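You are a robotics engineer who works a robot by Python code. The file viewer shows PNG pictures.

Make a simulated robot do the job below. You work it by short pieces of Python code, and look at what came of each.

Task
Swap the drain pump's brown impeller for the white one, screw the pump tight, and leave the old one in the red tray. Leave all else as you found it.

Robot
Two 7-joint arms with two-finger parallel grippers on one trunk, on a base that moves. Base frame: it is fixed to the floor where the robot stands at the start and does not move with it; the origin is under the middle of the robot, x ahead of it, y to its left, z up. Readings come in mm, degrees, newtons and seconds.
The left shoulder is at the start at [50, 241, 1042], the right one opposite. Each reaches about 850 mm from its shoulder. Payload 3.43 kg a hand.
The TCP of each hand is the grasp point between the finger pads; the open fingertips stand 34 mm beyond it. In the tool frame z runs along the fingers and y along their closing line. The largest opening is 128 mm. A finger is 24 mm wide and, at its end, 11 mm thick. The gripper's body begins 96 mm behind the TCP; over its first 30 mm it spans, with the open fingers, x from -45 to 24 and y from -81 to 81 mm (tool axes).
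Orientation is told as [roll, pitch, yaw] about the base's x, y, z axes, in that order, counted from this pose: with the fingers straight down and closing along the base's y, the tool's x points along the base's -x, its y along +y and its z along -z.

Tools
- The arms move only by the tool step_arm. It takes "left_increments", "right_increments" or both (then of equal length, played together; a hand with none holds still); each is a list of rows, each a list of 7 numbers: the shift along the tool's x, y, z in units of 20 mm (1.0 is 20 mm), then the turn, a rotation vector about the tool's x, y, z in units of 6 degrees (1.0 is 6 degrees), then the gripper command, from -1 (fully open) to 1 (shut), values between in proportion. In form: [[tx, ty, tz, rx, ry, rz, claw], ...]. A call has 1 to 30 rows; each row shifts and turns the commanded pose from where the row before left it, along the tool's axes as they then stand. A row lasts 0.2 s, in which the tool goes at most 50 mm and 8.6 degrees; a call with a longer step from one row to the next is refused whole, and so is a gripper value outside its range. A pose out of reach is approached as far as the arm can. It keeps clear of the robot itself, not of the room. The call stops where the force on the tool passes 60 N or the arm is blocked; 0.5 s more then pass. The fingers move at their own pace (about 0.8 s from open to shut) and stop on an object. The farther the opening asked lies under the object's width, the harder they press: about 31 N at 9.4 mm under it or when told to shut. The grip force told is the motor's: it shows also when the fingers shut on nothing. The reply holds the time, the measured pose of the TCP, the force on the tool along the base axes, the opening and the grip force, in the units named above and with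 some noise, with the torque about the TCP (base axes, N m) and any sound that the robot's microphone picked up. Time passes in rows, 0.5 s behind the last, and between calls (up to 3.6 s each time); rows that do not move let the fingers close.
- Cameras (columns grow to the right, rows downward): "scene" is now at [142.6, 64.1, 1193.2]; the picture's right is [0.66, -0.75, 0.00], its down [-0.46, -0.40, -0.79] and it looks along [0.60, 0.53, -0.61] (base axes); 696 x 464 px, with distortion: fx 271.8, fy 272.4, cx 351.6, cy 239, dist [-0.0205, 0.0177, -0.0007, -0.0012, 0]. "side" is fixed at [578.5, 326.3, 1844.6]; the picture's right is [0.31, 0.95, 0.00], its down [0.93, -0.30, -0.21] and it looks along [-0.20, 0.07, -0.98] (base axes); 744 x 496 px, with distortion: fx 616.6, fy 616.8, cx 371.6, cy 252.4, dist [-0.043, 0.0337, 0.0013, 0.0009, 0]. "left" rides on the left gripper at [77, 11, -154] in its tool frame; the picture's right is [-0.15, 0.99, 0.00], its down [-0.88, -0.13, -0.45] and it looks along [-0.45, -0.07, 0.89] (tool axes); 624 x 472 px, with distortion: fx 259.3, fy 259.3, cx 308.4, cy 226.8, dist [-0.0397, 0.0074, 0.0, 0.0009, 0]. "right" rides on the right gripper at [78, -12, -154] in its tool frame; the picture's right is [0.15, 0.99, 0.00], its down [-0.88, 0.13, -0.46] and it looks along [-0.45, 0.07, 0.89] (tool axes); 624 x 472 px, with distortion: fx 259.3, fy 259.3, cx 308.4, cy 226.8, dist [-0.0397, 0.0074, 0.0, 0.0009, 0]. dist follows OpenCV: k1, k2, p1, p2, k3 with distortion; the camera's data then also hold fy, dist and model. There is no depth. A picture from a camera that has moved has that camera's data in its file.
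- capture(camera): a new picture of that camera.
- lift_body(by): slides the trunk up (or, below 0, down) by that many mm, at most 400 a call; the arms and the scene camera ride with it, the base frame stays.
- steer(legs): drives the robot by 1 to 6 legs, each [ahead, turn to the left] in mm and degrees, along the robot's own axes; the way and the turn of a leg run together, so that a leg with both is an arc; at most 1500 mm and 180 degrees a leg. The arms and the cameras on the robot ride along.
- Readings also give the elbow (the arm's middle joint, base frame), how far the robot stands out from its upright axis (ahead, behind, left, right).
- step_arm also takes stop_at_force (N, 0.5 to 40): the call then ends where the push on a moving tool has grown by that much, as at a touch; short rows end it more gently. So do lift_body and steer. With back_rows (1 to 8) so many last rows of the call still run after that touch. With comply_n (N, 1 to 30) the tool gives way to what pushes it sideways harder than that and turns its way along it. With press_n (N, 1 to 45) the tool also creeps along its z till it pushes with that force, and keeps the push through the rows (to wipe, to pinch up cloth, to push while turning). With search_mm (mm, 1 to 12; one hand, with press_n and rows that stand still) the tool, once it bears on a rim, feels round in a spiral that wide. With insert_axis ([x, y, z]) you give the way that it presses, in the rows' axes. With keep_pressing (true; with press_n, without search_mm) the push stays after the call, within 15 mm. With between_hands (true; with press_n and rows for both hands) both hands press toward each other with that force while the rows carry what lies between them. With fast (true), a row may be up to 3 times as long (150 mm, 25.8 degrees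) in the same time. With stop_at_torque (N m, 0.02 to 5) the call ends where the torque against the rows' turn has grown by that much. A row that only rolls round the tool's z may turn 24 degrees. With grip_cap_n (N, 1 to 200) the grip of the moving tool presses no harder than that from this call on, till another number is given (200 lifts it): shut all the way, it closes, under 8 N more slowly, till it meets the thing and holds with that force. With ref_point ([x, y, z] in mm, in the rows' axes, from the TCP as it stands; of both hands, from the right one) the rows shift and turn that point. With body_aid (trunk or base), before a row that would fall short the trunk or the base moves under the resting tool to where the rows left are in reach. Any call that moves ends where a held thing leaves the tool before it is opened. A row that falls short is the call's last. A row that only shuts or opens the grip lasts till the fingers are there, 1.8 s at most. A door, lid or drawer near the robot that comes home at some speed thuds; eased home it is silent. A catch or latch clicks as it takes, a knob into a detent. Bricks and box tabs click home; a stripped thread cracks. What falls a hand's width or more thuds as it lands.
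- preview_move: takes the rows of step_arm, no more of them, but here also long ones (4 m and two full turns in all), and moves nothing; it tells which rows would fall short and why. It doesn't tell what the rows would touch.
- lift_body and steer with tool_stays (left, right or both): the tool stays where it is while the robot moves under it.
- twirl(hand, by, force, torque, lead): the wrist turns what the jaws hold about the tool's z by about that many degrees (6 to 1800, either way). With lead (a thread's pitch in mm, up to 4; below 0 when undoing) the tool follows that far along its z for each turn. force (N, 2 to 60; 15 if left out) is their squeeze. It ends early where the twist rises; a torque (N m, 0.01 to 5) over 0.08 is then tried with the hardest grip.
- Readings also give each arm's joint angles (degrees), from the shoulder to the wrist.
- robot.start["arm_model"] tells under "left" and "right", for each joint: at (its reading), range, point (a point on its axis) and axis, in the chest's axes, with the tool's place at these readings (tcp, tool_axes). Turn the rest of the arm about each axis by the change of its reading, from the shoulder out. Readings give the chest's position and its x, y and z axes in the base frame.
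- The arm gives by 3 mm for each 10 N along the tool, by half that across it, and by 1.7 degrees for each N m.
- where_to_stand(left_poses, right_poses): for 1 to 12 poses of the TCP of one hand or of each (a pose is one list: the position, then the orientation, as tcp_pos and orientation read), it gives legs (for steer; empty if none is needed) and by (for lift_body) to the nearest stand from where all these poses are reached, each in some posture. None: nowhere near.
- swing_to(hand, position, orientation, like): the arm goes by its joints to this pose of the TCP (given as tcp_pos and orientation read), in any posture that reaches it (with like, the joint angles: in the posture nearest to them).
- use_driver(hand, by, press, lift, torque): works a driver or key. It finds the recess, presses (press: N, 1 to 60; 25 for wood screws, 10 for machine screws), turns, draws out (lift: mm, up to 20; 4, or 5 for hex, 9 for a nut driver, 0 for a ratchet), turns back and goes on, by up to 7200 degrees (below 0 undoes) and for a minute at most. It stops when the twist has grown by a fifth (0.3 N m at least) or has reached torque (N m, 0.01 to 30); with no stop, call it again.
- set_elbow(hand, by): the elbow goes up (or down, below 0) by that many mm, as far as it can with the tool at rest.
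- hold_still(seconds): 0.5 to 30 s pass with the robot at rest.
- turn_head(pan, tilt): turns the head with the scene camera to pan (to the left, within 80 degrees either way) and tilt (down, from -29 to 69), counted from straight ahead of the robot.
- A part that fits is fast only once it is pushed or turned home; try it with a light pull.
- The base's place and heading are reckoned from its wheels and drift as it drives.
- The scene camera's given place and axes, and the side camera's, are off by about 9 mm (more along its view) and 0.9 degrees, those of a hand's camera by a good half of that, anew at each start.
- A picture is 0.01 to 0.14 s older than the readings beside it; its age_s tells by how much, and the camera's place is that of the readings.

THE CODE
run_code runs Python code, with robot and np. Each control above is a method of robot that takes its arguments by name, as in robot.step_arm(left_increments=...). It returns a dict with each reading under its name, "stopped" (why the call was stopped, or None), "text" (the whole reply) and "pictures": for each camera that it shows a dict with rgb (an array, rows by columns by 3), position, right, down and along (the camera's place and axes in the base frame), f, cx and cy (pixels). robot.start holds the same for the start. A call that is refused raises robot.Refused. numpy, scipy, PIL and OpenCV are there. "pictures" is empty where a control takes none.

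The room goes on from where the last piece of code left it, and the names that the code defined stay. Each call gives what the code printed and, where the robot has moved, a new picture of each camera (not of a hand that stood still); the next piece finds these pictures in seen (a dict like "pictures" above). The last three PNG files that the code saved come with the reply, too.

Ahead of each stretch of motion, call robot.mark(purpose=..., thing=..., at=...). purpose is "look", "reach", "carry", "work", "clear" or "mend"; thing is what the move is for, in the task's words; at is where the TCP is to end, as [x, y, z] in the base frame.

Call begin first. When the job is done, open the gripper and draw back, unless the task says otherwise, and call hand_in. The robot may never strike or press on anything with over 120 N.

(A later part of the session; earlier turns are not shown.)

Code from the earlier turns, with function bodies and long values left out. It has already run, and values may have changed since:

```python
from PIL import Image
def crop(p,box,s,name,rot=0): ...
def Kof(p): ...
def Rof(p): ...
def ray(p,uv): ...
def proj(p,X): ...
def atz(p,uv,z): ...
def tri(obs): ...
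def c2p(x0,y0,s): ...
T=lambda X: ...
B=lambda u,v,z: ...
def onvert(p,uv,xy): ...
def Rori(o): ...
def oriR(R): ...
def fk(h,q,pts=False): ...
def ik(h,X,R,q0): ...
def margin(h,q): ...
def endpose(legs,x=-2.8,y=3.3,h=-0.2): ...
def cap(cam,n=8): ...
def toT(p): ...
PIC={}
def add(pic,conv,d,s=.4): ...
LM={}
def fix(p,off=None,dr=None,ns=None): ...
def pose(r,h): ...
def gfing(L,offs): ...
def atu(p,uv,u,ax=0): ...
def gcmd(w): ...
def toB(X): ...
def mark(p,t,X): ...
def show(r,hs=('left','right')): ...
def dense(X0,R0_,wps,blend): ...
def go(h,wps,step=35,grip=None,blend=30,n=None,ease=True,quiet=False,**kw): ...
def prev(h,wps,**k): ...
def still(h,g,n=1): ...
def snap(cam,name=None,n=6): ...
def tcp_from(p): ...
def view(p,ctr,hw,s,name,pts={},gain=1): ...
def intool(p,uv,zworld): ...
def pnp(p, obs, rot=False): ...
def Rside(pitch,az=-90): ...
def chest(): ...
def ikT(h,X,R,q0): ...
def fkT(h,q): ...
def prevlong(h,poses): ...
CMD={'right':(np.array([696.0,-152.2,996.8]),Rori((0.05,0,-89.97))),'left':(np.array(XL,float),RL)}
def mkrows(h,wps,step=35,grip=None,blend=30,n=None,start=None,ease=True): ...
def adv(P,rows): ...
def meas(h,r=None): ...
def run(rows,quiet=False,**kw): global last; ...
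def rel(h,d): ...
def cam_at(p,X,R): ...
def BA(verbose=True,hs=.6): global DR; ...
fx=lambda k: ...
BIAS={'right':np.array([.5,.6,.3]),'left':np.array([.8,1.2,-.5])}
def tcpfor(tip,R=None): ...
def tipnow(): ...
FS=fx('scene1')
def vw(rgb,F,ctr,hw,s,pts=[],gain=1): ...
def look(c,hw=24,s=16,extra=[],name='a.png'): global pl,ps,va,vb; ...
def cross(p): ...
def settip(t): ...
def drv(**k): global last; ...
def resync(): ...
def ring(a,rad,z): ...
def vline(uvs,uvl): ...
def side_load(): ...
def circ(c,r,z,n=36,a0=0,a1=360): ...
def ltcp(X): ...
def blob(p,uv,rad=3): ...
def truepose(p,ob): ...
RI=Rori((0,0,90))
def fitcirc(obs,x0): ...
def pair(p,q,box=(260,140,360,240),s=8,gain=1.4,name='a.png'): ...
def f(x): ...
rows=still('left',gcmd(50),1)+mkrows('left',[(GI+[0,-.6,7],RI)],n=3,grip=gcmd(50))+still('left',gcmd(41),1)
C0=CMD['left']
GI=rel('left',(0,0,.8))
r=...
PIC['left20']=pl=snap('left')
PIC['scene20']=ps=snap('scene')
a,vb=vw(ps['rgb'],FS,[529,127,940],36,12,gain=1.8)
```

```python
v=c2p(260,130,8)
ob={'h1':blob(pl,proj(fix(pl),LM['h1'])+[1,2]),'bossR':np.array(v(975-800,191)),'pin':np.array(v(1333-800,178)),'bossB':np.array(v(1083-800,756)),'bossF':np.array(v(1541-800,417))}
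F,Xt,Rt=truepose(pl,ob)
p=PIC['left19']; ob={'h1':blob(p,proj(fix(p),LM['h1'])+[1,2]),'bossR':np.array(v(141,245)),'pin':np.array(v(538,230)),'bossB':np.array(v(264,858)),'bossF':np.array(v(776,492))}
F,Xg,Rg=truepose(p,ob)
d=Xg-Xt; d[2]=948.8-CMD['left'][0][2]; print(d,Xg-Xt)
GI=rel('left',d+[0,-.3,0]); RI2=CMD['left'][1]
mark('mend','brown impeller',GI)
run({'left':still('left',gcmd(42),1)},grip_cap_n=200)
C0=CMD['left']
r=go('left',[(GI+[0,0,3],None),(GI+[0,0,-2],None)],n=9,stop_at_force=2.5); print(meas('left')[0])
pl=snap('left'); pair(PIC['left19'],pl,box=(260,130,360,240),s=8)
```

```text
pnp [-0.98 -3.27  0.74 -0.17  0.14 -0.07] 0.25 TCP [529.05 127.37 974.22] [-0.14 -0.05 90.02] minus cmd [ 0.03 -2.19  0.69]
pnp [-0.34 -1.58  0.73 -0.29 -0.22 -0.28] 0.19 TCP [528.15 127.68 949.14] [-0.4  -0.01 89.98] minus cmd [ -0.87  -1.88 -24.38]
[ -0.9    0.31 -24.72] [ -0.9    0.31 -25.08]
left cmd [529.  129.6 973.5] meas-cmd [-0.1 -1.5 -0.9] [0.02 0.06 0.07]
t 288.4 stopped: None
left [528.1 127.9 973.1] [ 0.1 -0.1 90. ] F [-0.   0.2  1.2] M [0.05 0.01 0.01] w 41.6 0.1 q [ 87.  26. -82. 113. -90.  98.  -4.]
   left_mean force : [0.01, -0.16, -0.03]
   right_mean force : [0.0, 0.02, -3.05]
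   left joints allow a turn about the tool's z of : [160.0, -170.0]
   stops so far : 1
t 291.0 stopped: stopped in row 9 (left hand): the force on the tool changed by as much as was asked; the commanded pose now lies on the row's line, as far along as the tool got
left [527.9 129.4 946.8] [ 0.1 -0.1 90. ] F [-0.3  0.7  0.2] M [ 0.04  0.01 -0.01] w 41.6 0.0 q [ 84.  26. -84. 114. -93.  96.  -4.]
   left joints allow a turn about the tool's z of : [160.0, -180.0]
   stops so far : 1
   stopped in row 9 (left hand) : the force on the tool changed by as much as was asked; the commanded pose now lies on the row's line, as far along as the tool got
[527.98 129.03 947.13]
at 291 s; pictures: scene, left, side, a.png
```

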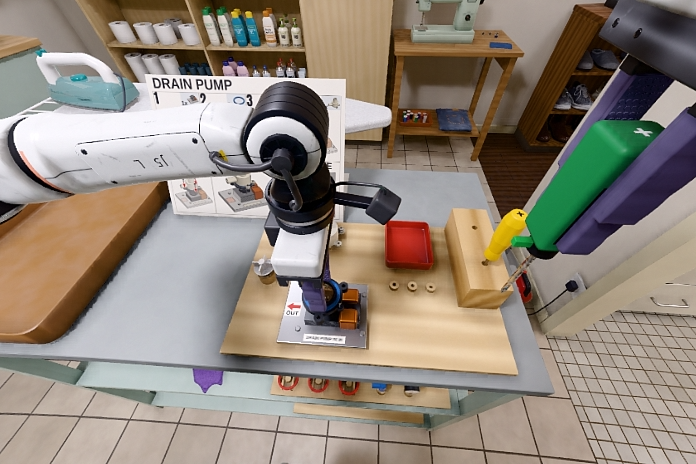

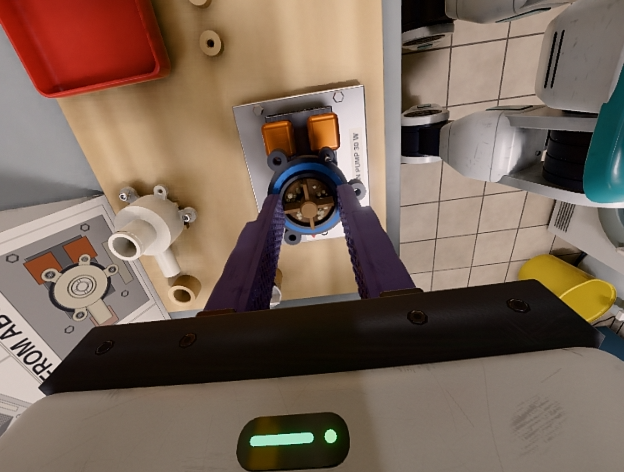

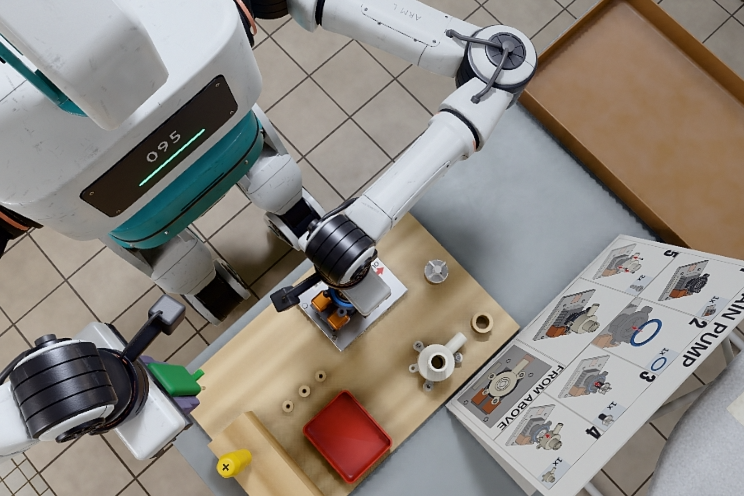

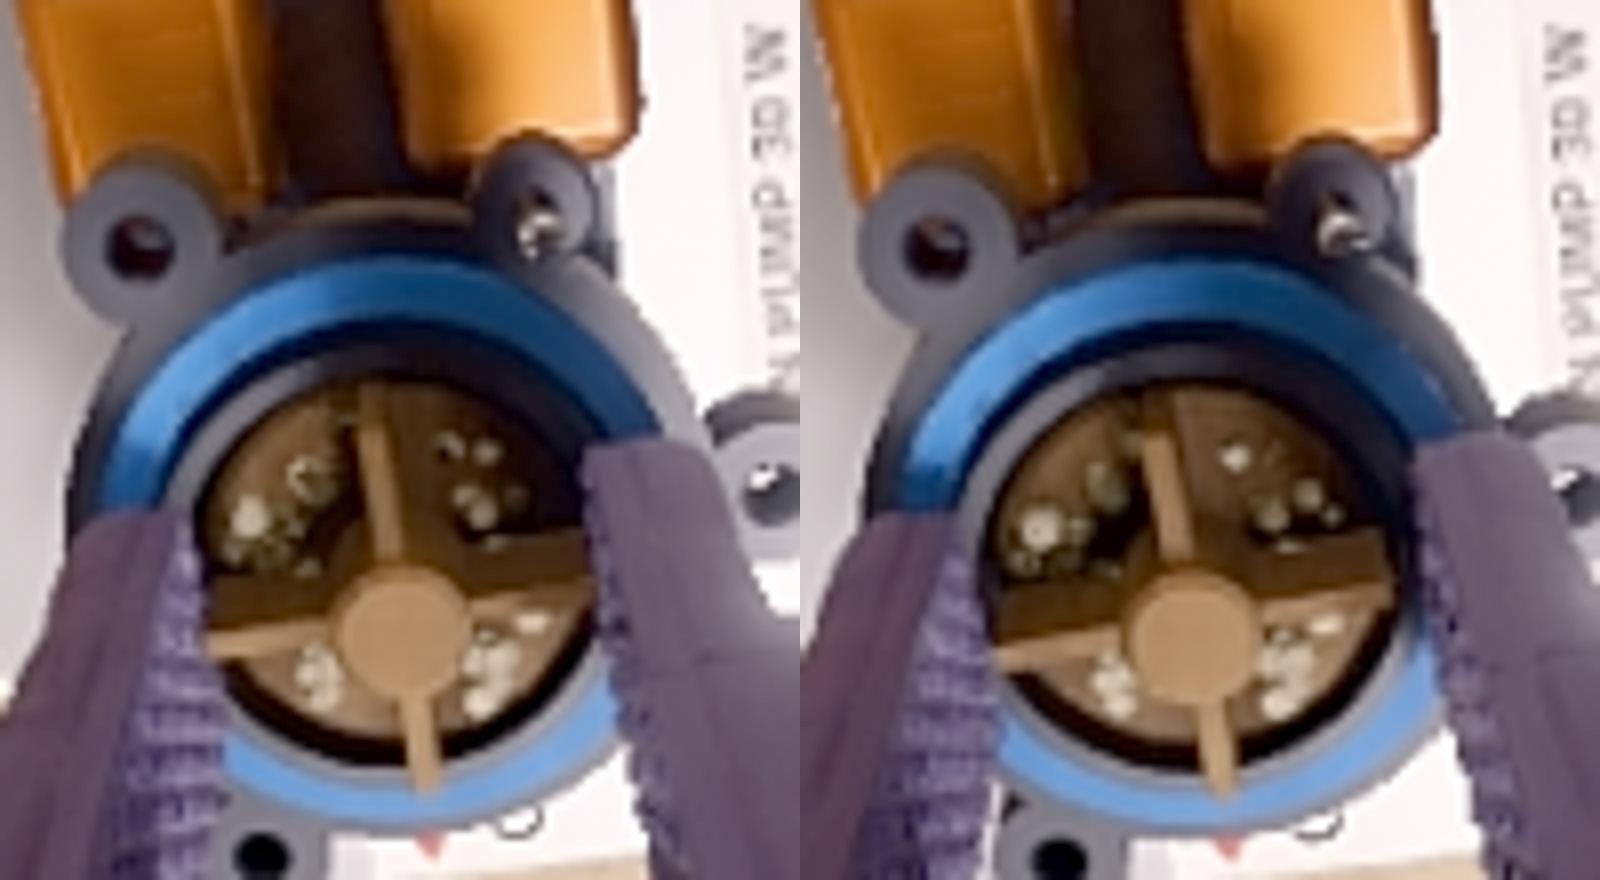

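```python
CMD['left']=(np.r_[GI[:2],947.6],RI2); GI=rel('left',(.85,-.3,.6))
r=run({'left':mkrows('left',[(GI,None)],n=1)+still('left',1.,1)})
PIC['left21']=snap('left')
mark('carry','brown impeller',GI+[0,0,58])
r=go('left',[(GI+[0,0,4],None)],n=3,ease=False,stop_at_force=25)
pl=snap('left'); pair(PIC['left21'],pl,box=(260,130,360,240),s=8)
```

```text
left cmd [529.  129.3 948.2] meas-cmd [-0.4 -1.2  0.3] [0.   0.11 0.1 ]
t 292.2 stopped: None
left [527.5 128.4 948.4] [ 0.1 -0.1 90. ] F [ 0.1 -0.2 -0.1] M [ 0.01 -0.   -0.01] w 36.1 30.9 q [ 85.  26. -84. 113. -93.  96.  -5.]
   left joints allow a turn about the tool's z of : [160.0, -180.0]
   stops so far : 1
left cmd [529.  129.3 952.2] meas-cmd [ 0.6 -0.5  0.6] [0.05 0.06 0.05]
t 293.2 stopped: None
left [529.  128.1 952.7] [ 0.1 -0.1 90. ] F [ 0.  -0.2  0. ] M [-0.02  0.01  0.  ] w 36.1 31.3 q [ 85.  26. -83. 113. -92.  96.  -5.]
   left joints allow a turn about the tool's z of : [160.0, -180.0]
   stops so far : 1
at 293 s; pictures: scene, left, side, a.png
```

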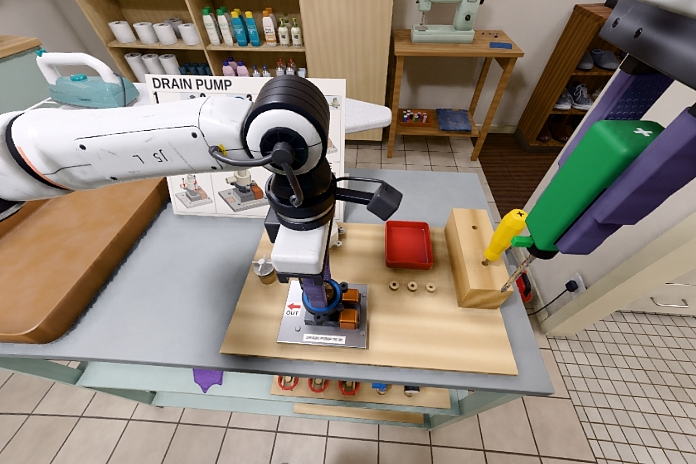

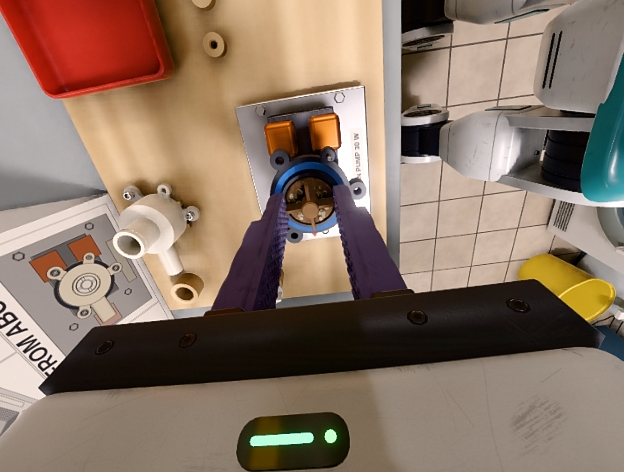

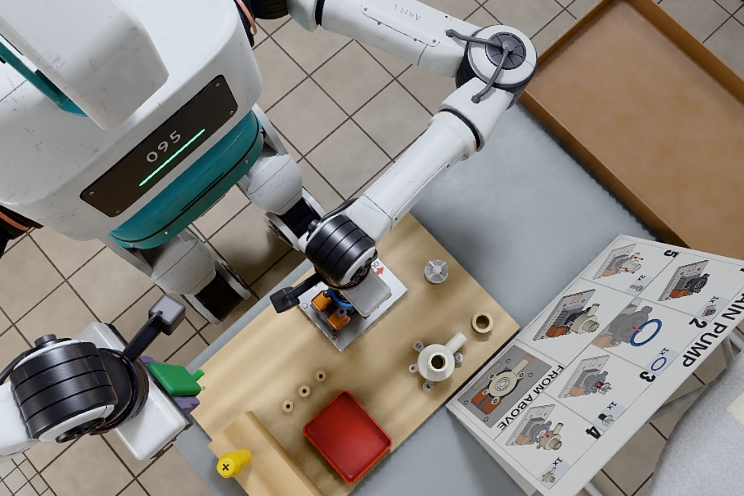

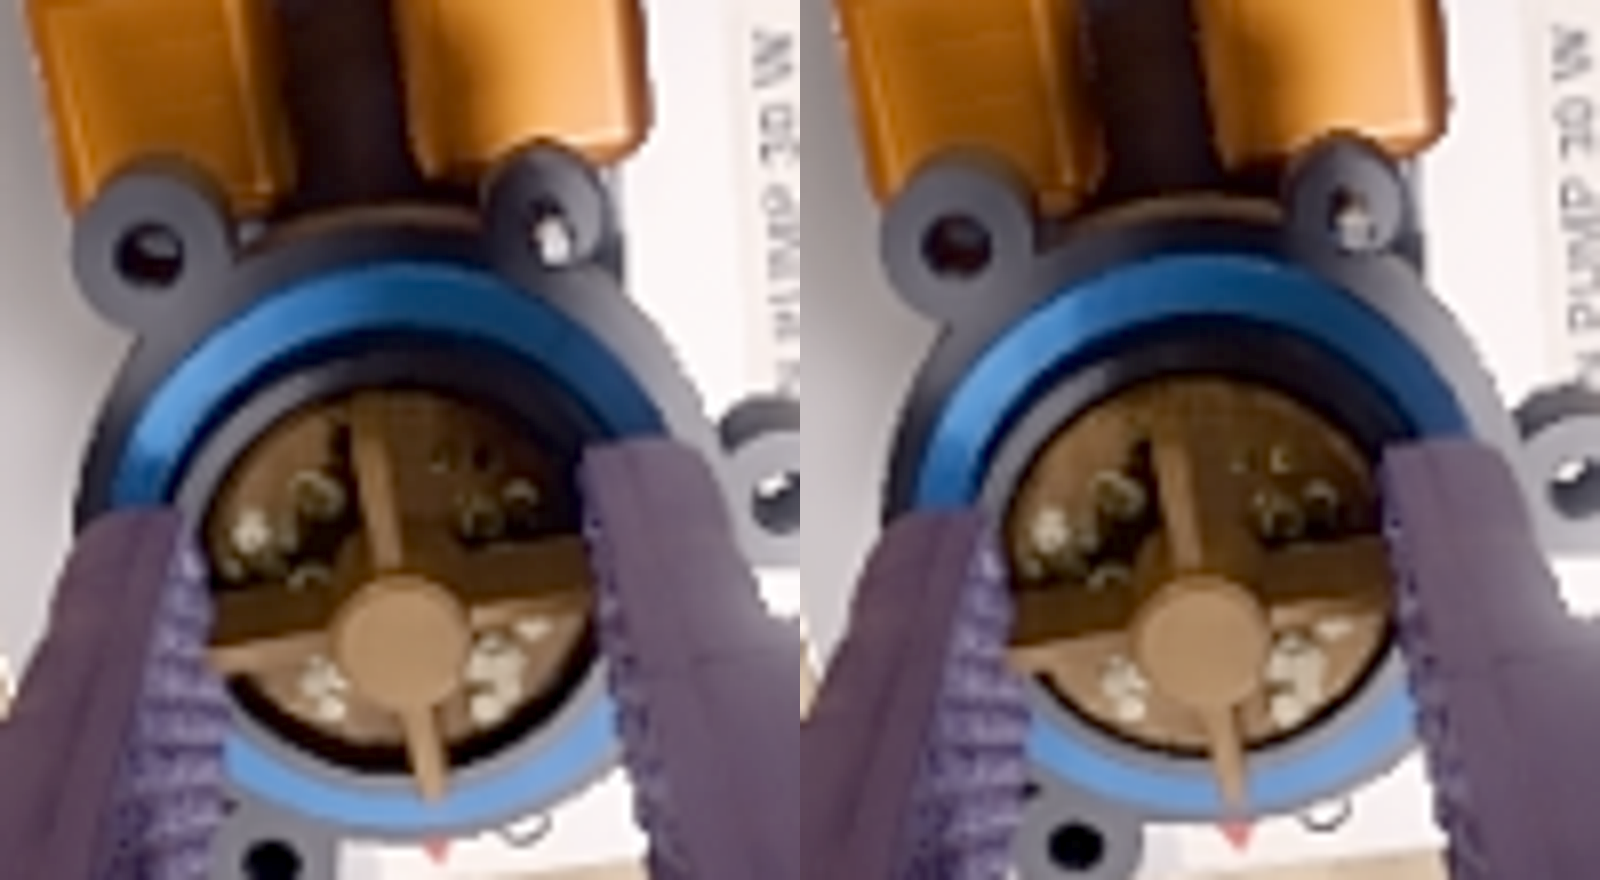

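```python
r=go('left',[(GI+[0,0,58],None)],n=12,stop_at_force=6)
PIC['left22']=pl=snap('left'); pair(PIC['left21'],pl,box=(260,130,360,240),s=8)
PIC['scene22']=ps=snap('scene'); a,vb=vw(ps['rgb'],FS,[529,127,940],36,12,gain=1.8); Image.fromarray(a).save('b.png')
```

```text
left cmd [ 529.   129.3 1006.2] meas-cmd [ 0.  -0.8 -0.5] [0.07 0.15 0.04]
t 296.0 stopped: None
left [ 528.4  128.3 1006. ] [ 0.1 -0.1 90. ] F [ 0.3 -0.1 -1.3] M [-0.01  0.02  0.  ] w 36.1 31.2 q [ 90.  25. -78. 112. -86. 101.  -4.]
   left joints allow a turn about the tool's z of : [160.0, -180.0]
   stops so far : 1
at 296 s; pictures: scene, left, side, a.png, b.png
```

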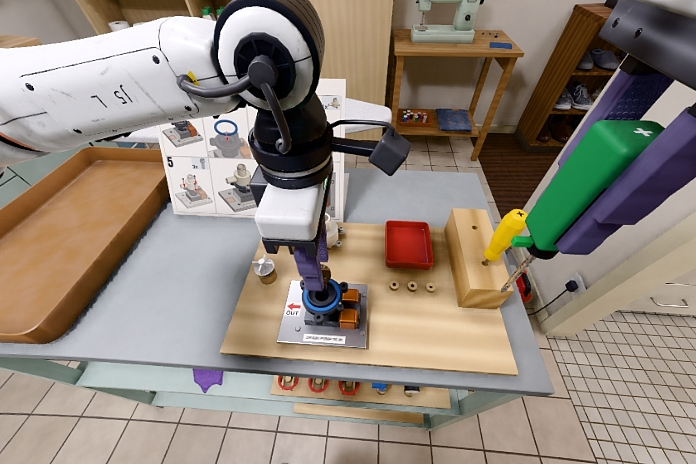

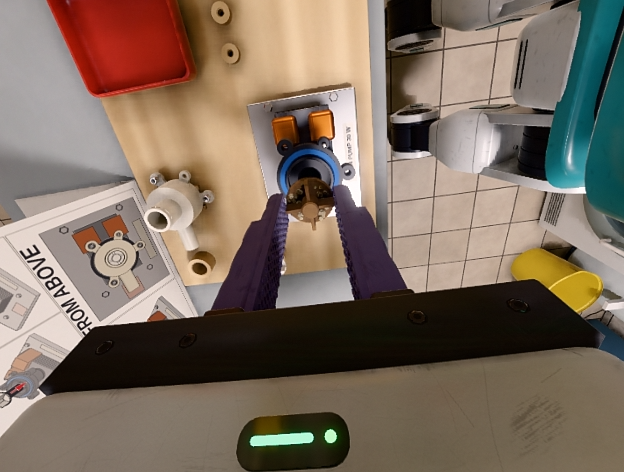

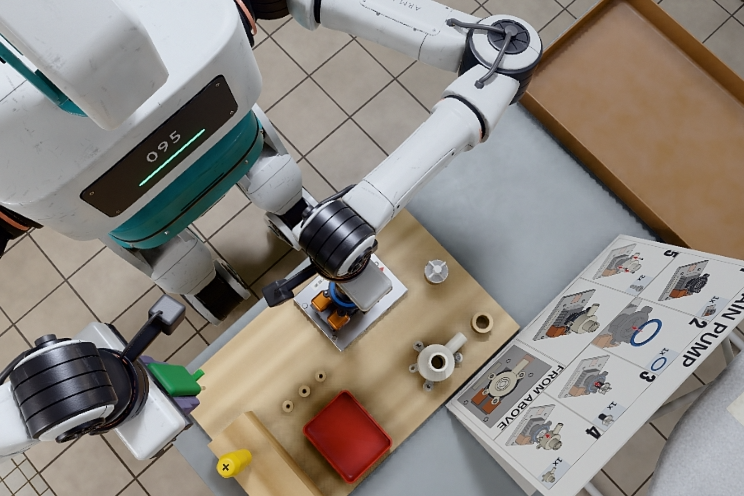

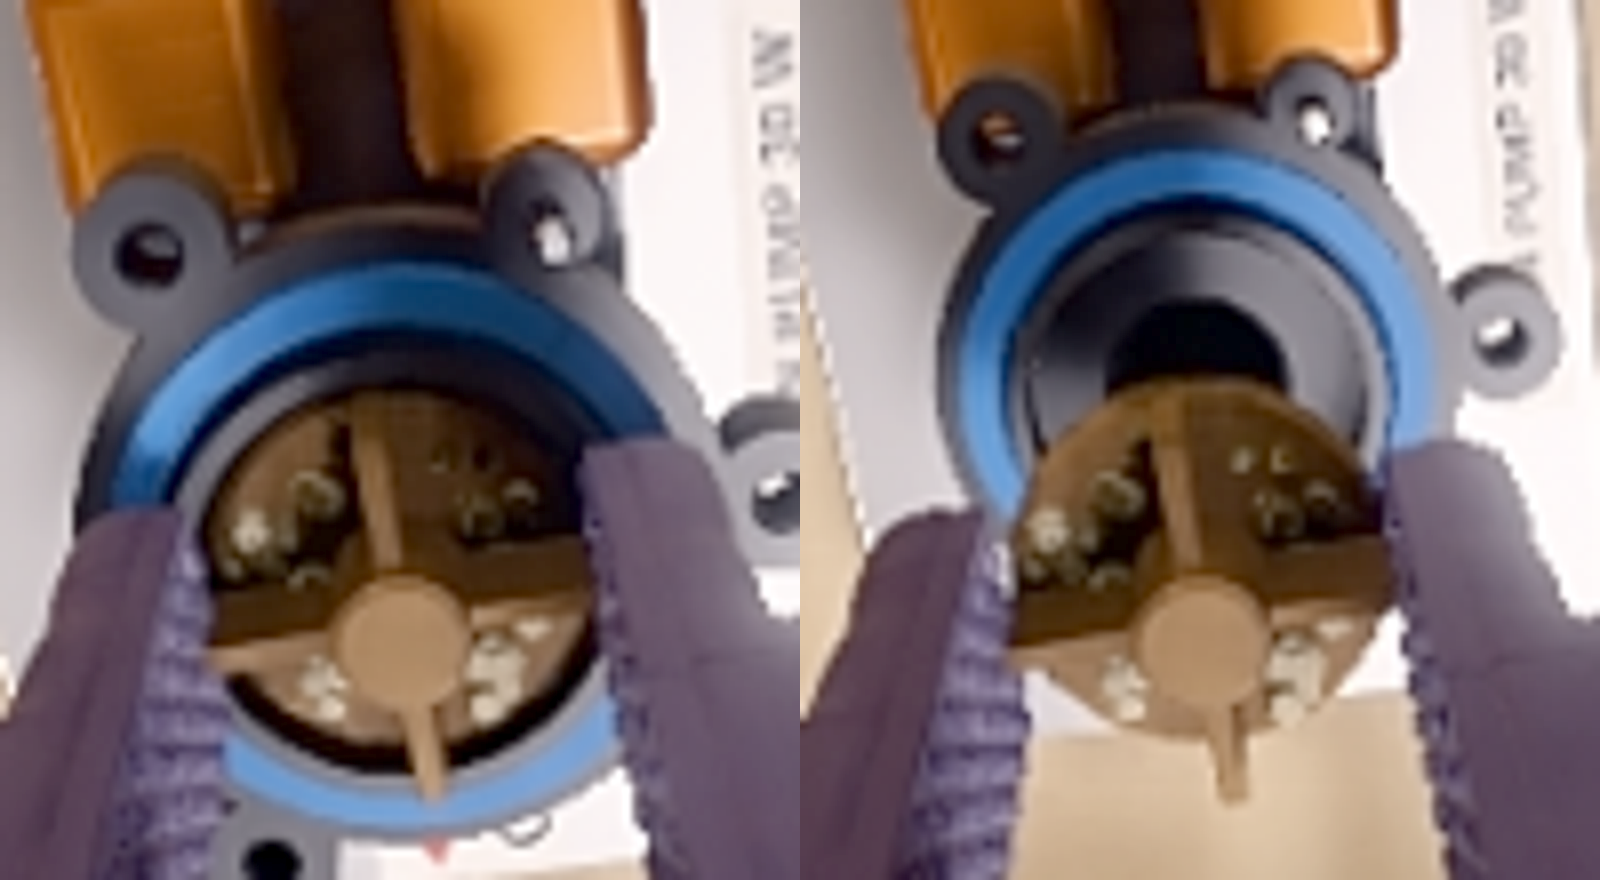

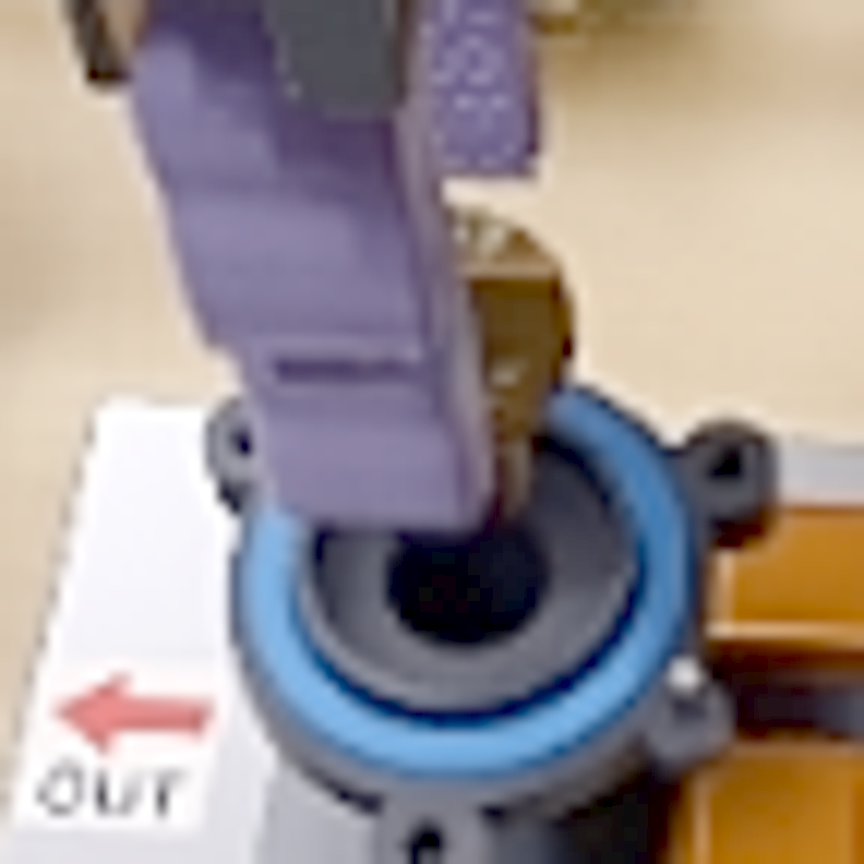

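```python
XT=np.array([682,-25,911.])
wp=[(XT+[-25,25,85],RI),(XT+[0,0,45],RI),(XT+[0,0,10],RI)]
prev('left',wp+[(XT-[0,0,8],RI)])
mark('carry','brown impeller to the red tray',XT)
r=go('left',wp,step=26,blend=30)
PIC['left23']=pl=snap('left'); PIC['scene23']=ps=snap('scene'); PIC['right23']=pr=snap('right'); PIC['side23']=snap('side')
a,vb=vw(ps['rgb'],FS,XT+[0,0,-45],36,12,gain=1.5); b,vc=vw(pr['rgb'],fix(pr),XT+[0,0,-45],36,12,gain=1.5); Image.fromarray(np.hstack([a,b])).save('b.png')
```

```text
every row is in reach
left cmd [682. -25. 921.] meas-cmd [ 0.5 -1.3  1. ] [-0.02 -0.23  0.12]
t 298.9 stopped: None
left [682.8 -27.  922.8] [-0.1  0.1 90. ] F [ 0.6 -1.1 -0.2] M [0. 0. 0.] w 36.1 31.1 q [ 86. -14. -87.  45. -96.  90. -33.]
   left joints allow a turn about the tool's z of : [130.0, -200.0]
   stops so far : 1
at 299 s; pictures: scene, left, side, b.png
```

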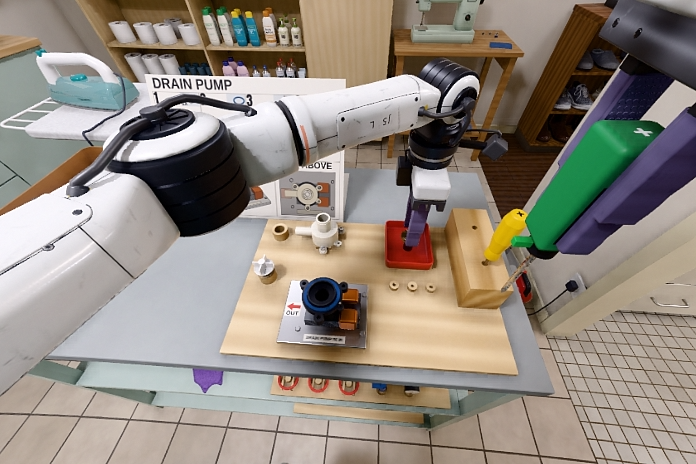

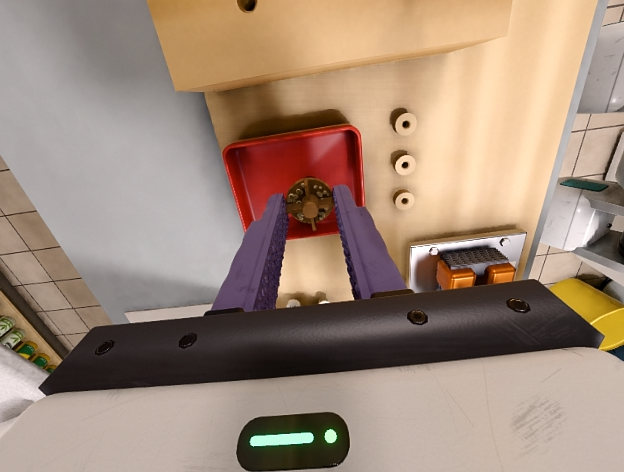

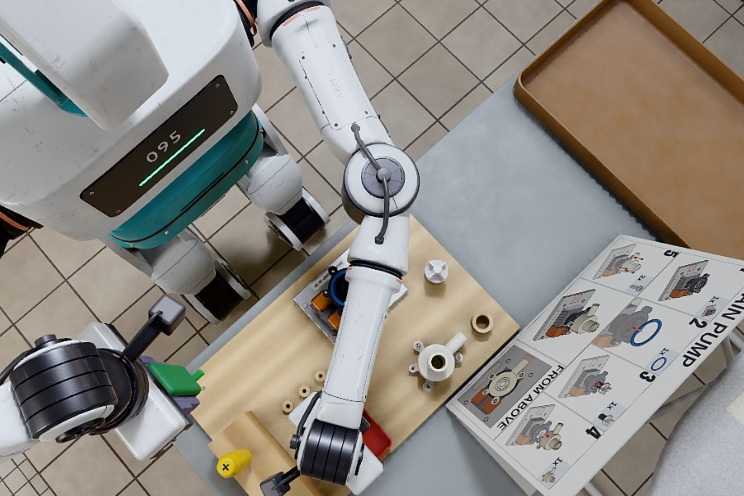

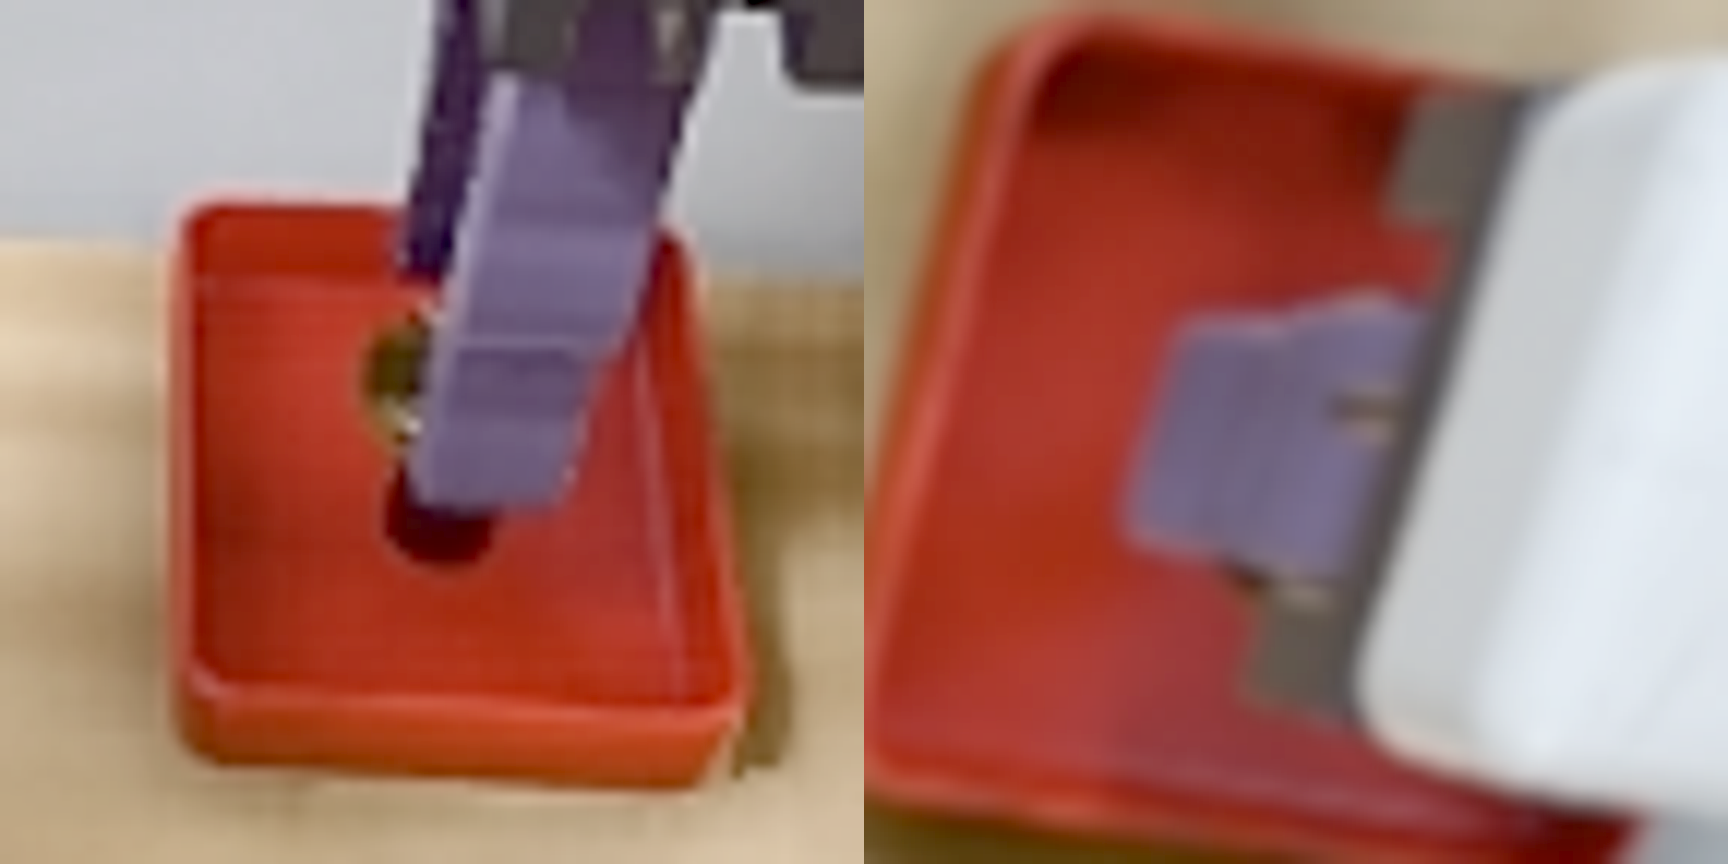

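```python
C0=CMD['left']
r=go('left',[(XT+[0,0,-8],RI)],n=10,ease=False,stop_at_force=2.5); m=meas('left')[0]; print(m)
CMD['left']=(np.r_[C0[0][:2],m[2]-1.0],RI)
if r['stopped']:
    mark('clear','brown impeller',rel('left',(0,0,40)))
    run({'left':still('left',gcmd(52),1)})
pl=snap('left'); pair(PIC['left23'],pl,box=(260,130,360,240),s=8)
```

```text
t 300.8 stopped: stopped in row 7 (left hand): the force on the tool changed by as much as was asked; the commanded pose now lies on the row's line, as far along as the tool got
left [682.1 -24.9 912.2] [-0.1  0.1 90. ] F [-0.4  0.6  0.2] M [ 0.04  0.02 -0.01] w 36.1 31.1 q [ 85. -14. -88.  44. -96.  89. -34.]
   left joints allow a turn about the tool's z of : [130.0, -200.0]
   stops so far : 1
   stopped in row 7 (left hand) : the force on the tool changed by as much as was asked; the commanded pose now lies on the row's line, as far along as the tool got
[681.7  -25.56 911.92]
left cmd [682.  -25.  910.9] meas-cmd [-0.2 -0.6  0.9] [-0.01 -0.15  0.08]
t 301.6 stopped: None
left [682.2 -25.  912. ] [ 0.   0.1 90. ] F [0.4 0.6 0.3] M [0.   0.   0.03] w 52.0 0.1 q [ 85. -14. -88.  44. -96.  89. -34.]
   left_mean force : [-0.14, 0.0, -0.04]
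   right_mean force : [-0.05, 0.27, -2.97]
   left joints allow a turn about the tool's z of : [130.0, -200.0]
   stops so far : 1
at 302 s; pictures: scene, left, side, a.png
```

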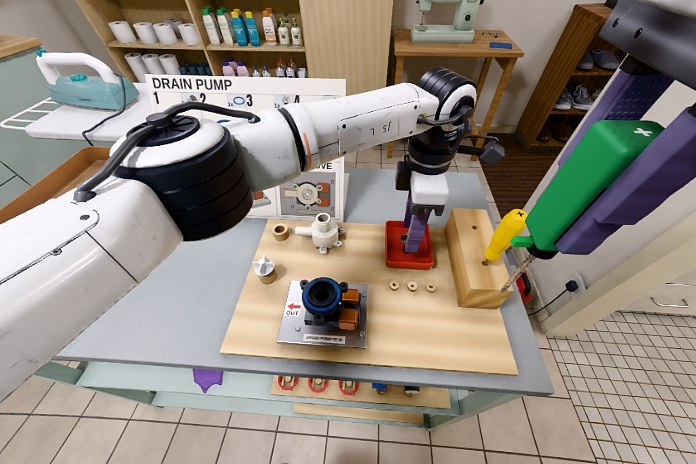

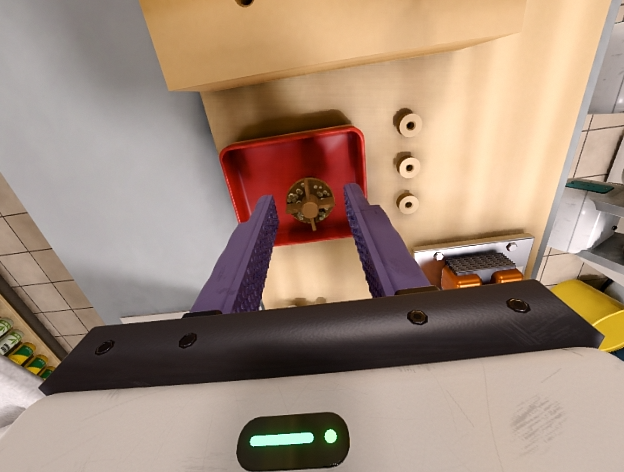

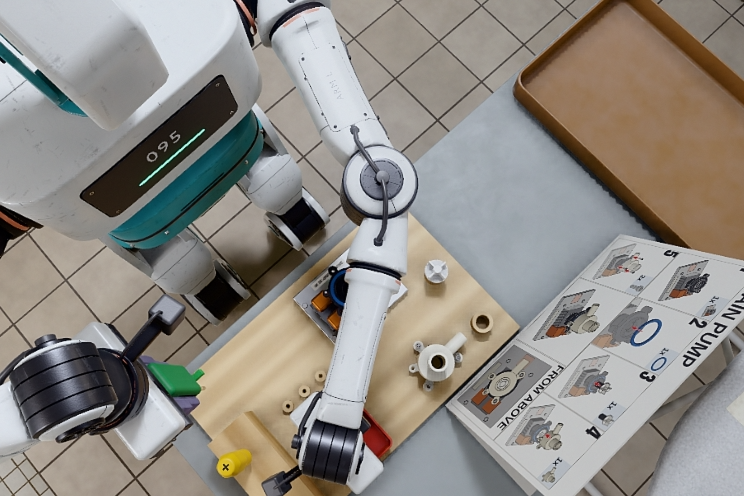

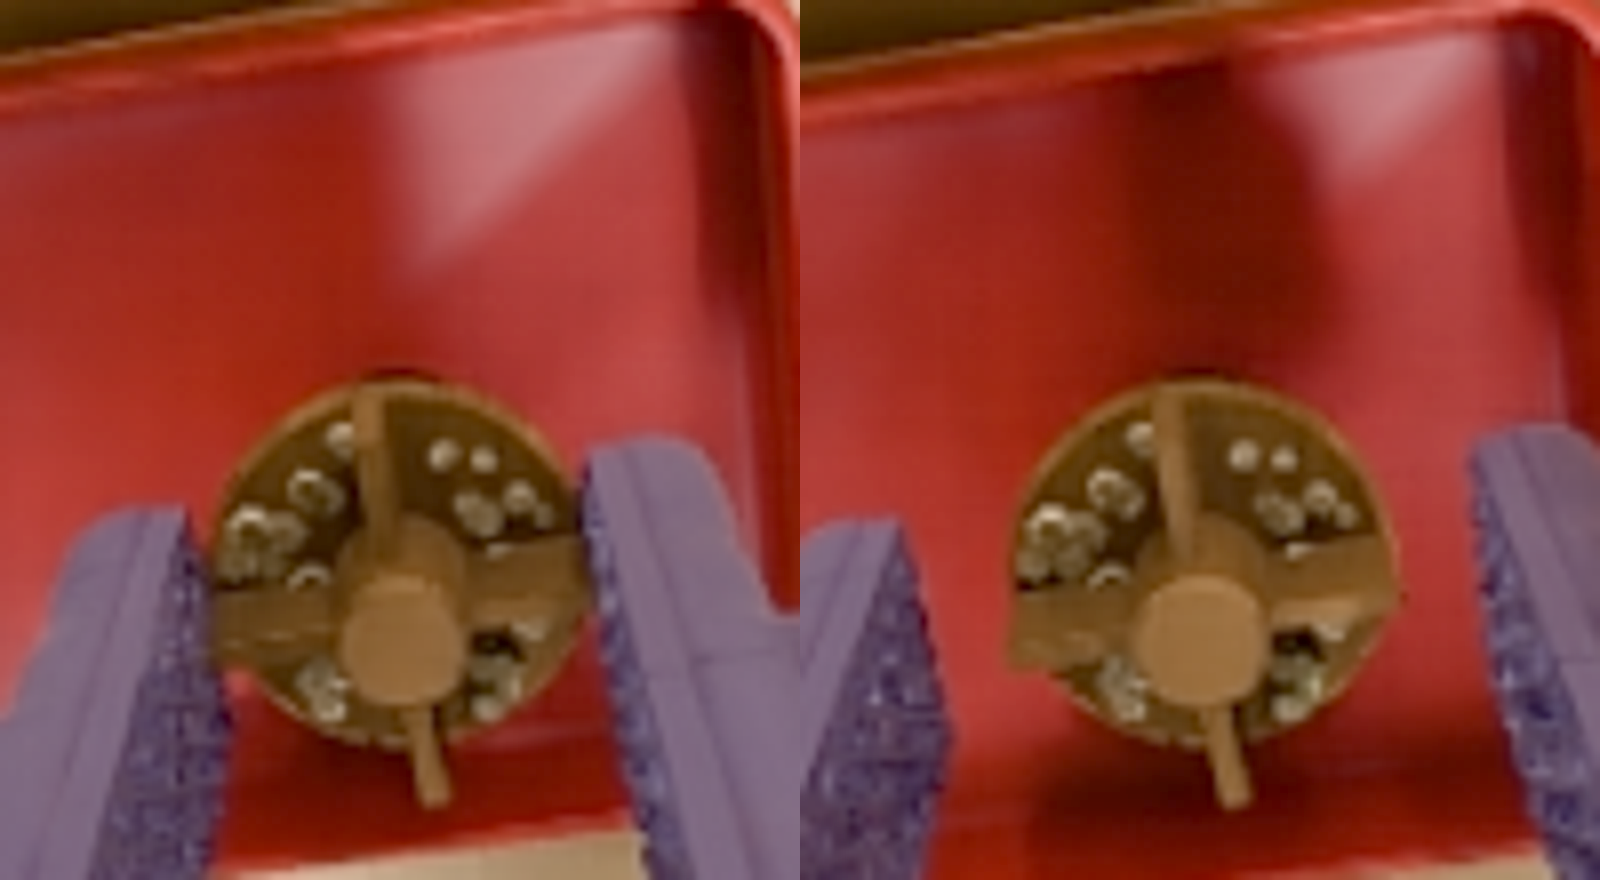

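```python
BIAS['left']=np.array([0.,-.6,-.8])
GW=ltcp([599.1,252.4,909.3])
mark('reach','white impeller',GW)
r=go('left',[(rel('left',(0,0,52)),RI),(GW+[6,-22,56],RI),(GW+[0,0,24],RI)],step=32,blend=25)
PIC['left24']=pl=snap('left')
va=view(pl,(310,110),(150,110),5,'a.png',{'p':[LM[k] for k in('plBR','plBL','plFL','b1','bossF','bossR','bossB','pin','white','cup')]})
vb=view(pl,LM['white'],40,12,'b.png')
```

```text
left cmd [599.1 253.  934.1] meas-cmd [-1.  -0.8  0.8] [-0.05  0.04  0.13]
t 304.8 stopped: None
left [597.9 252.2 934.8] [ 0.2  0.1 90.1] F [ 0.3 -0.7  1.1] M [-0.02  0.01  0.  ] w 52.0 0.0 q [ 84.  44. -84. 106. -94.  93. -30.]
   left joints allow a turn about the tool's z of : [140.0, -200.0]
   stops so far : 1
a.png c2p (160, 0, 5)
b.png c2p (268, 156, 12)
at 305 s; pictures: scene, left, side, a.png, b.png
```

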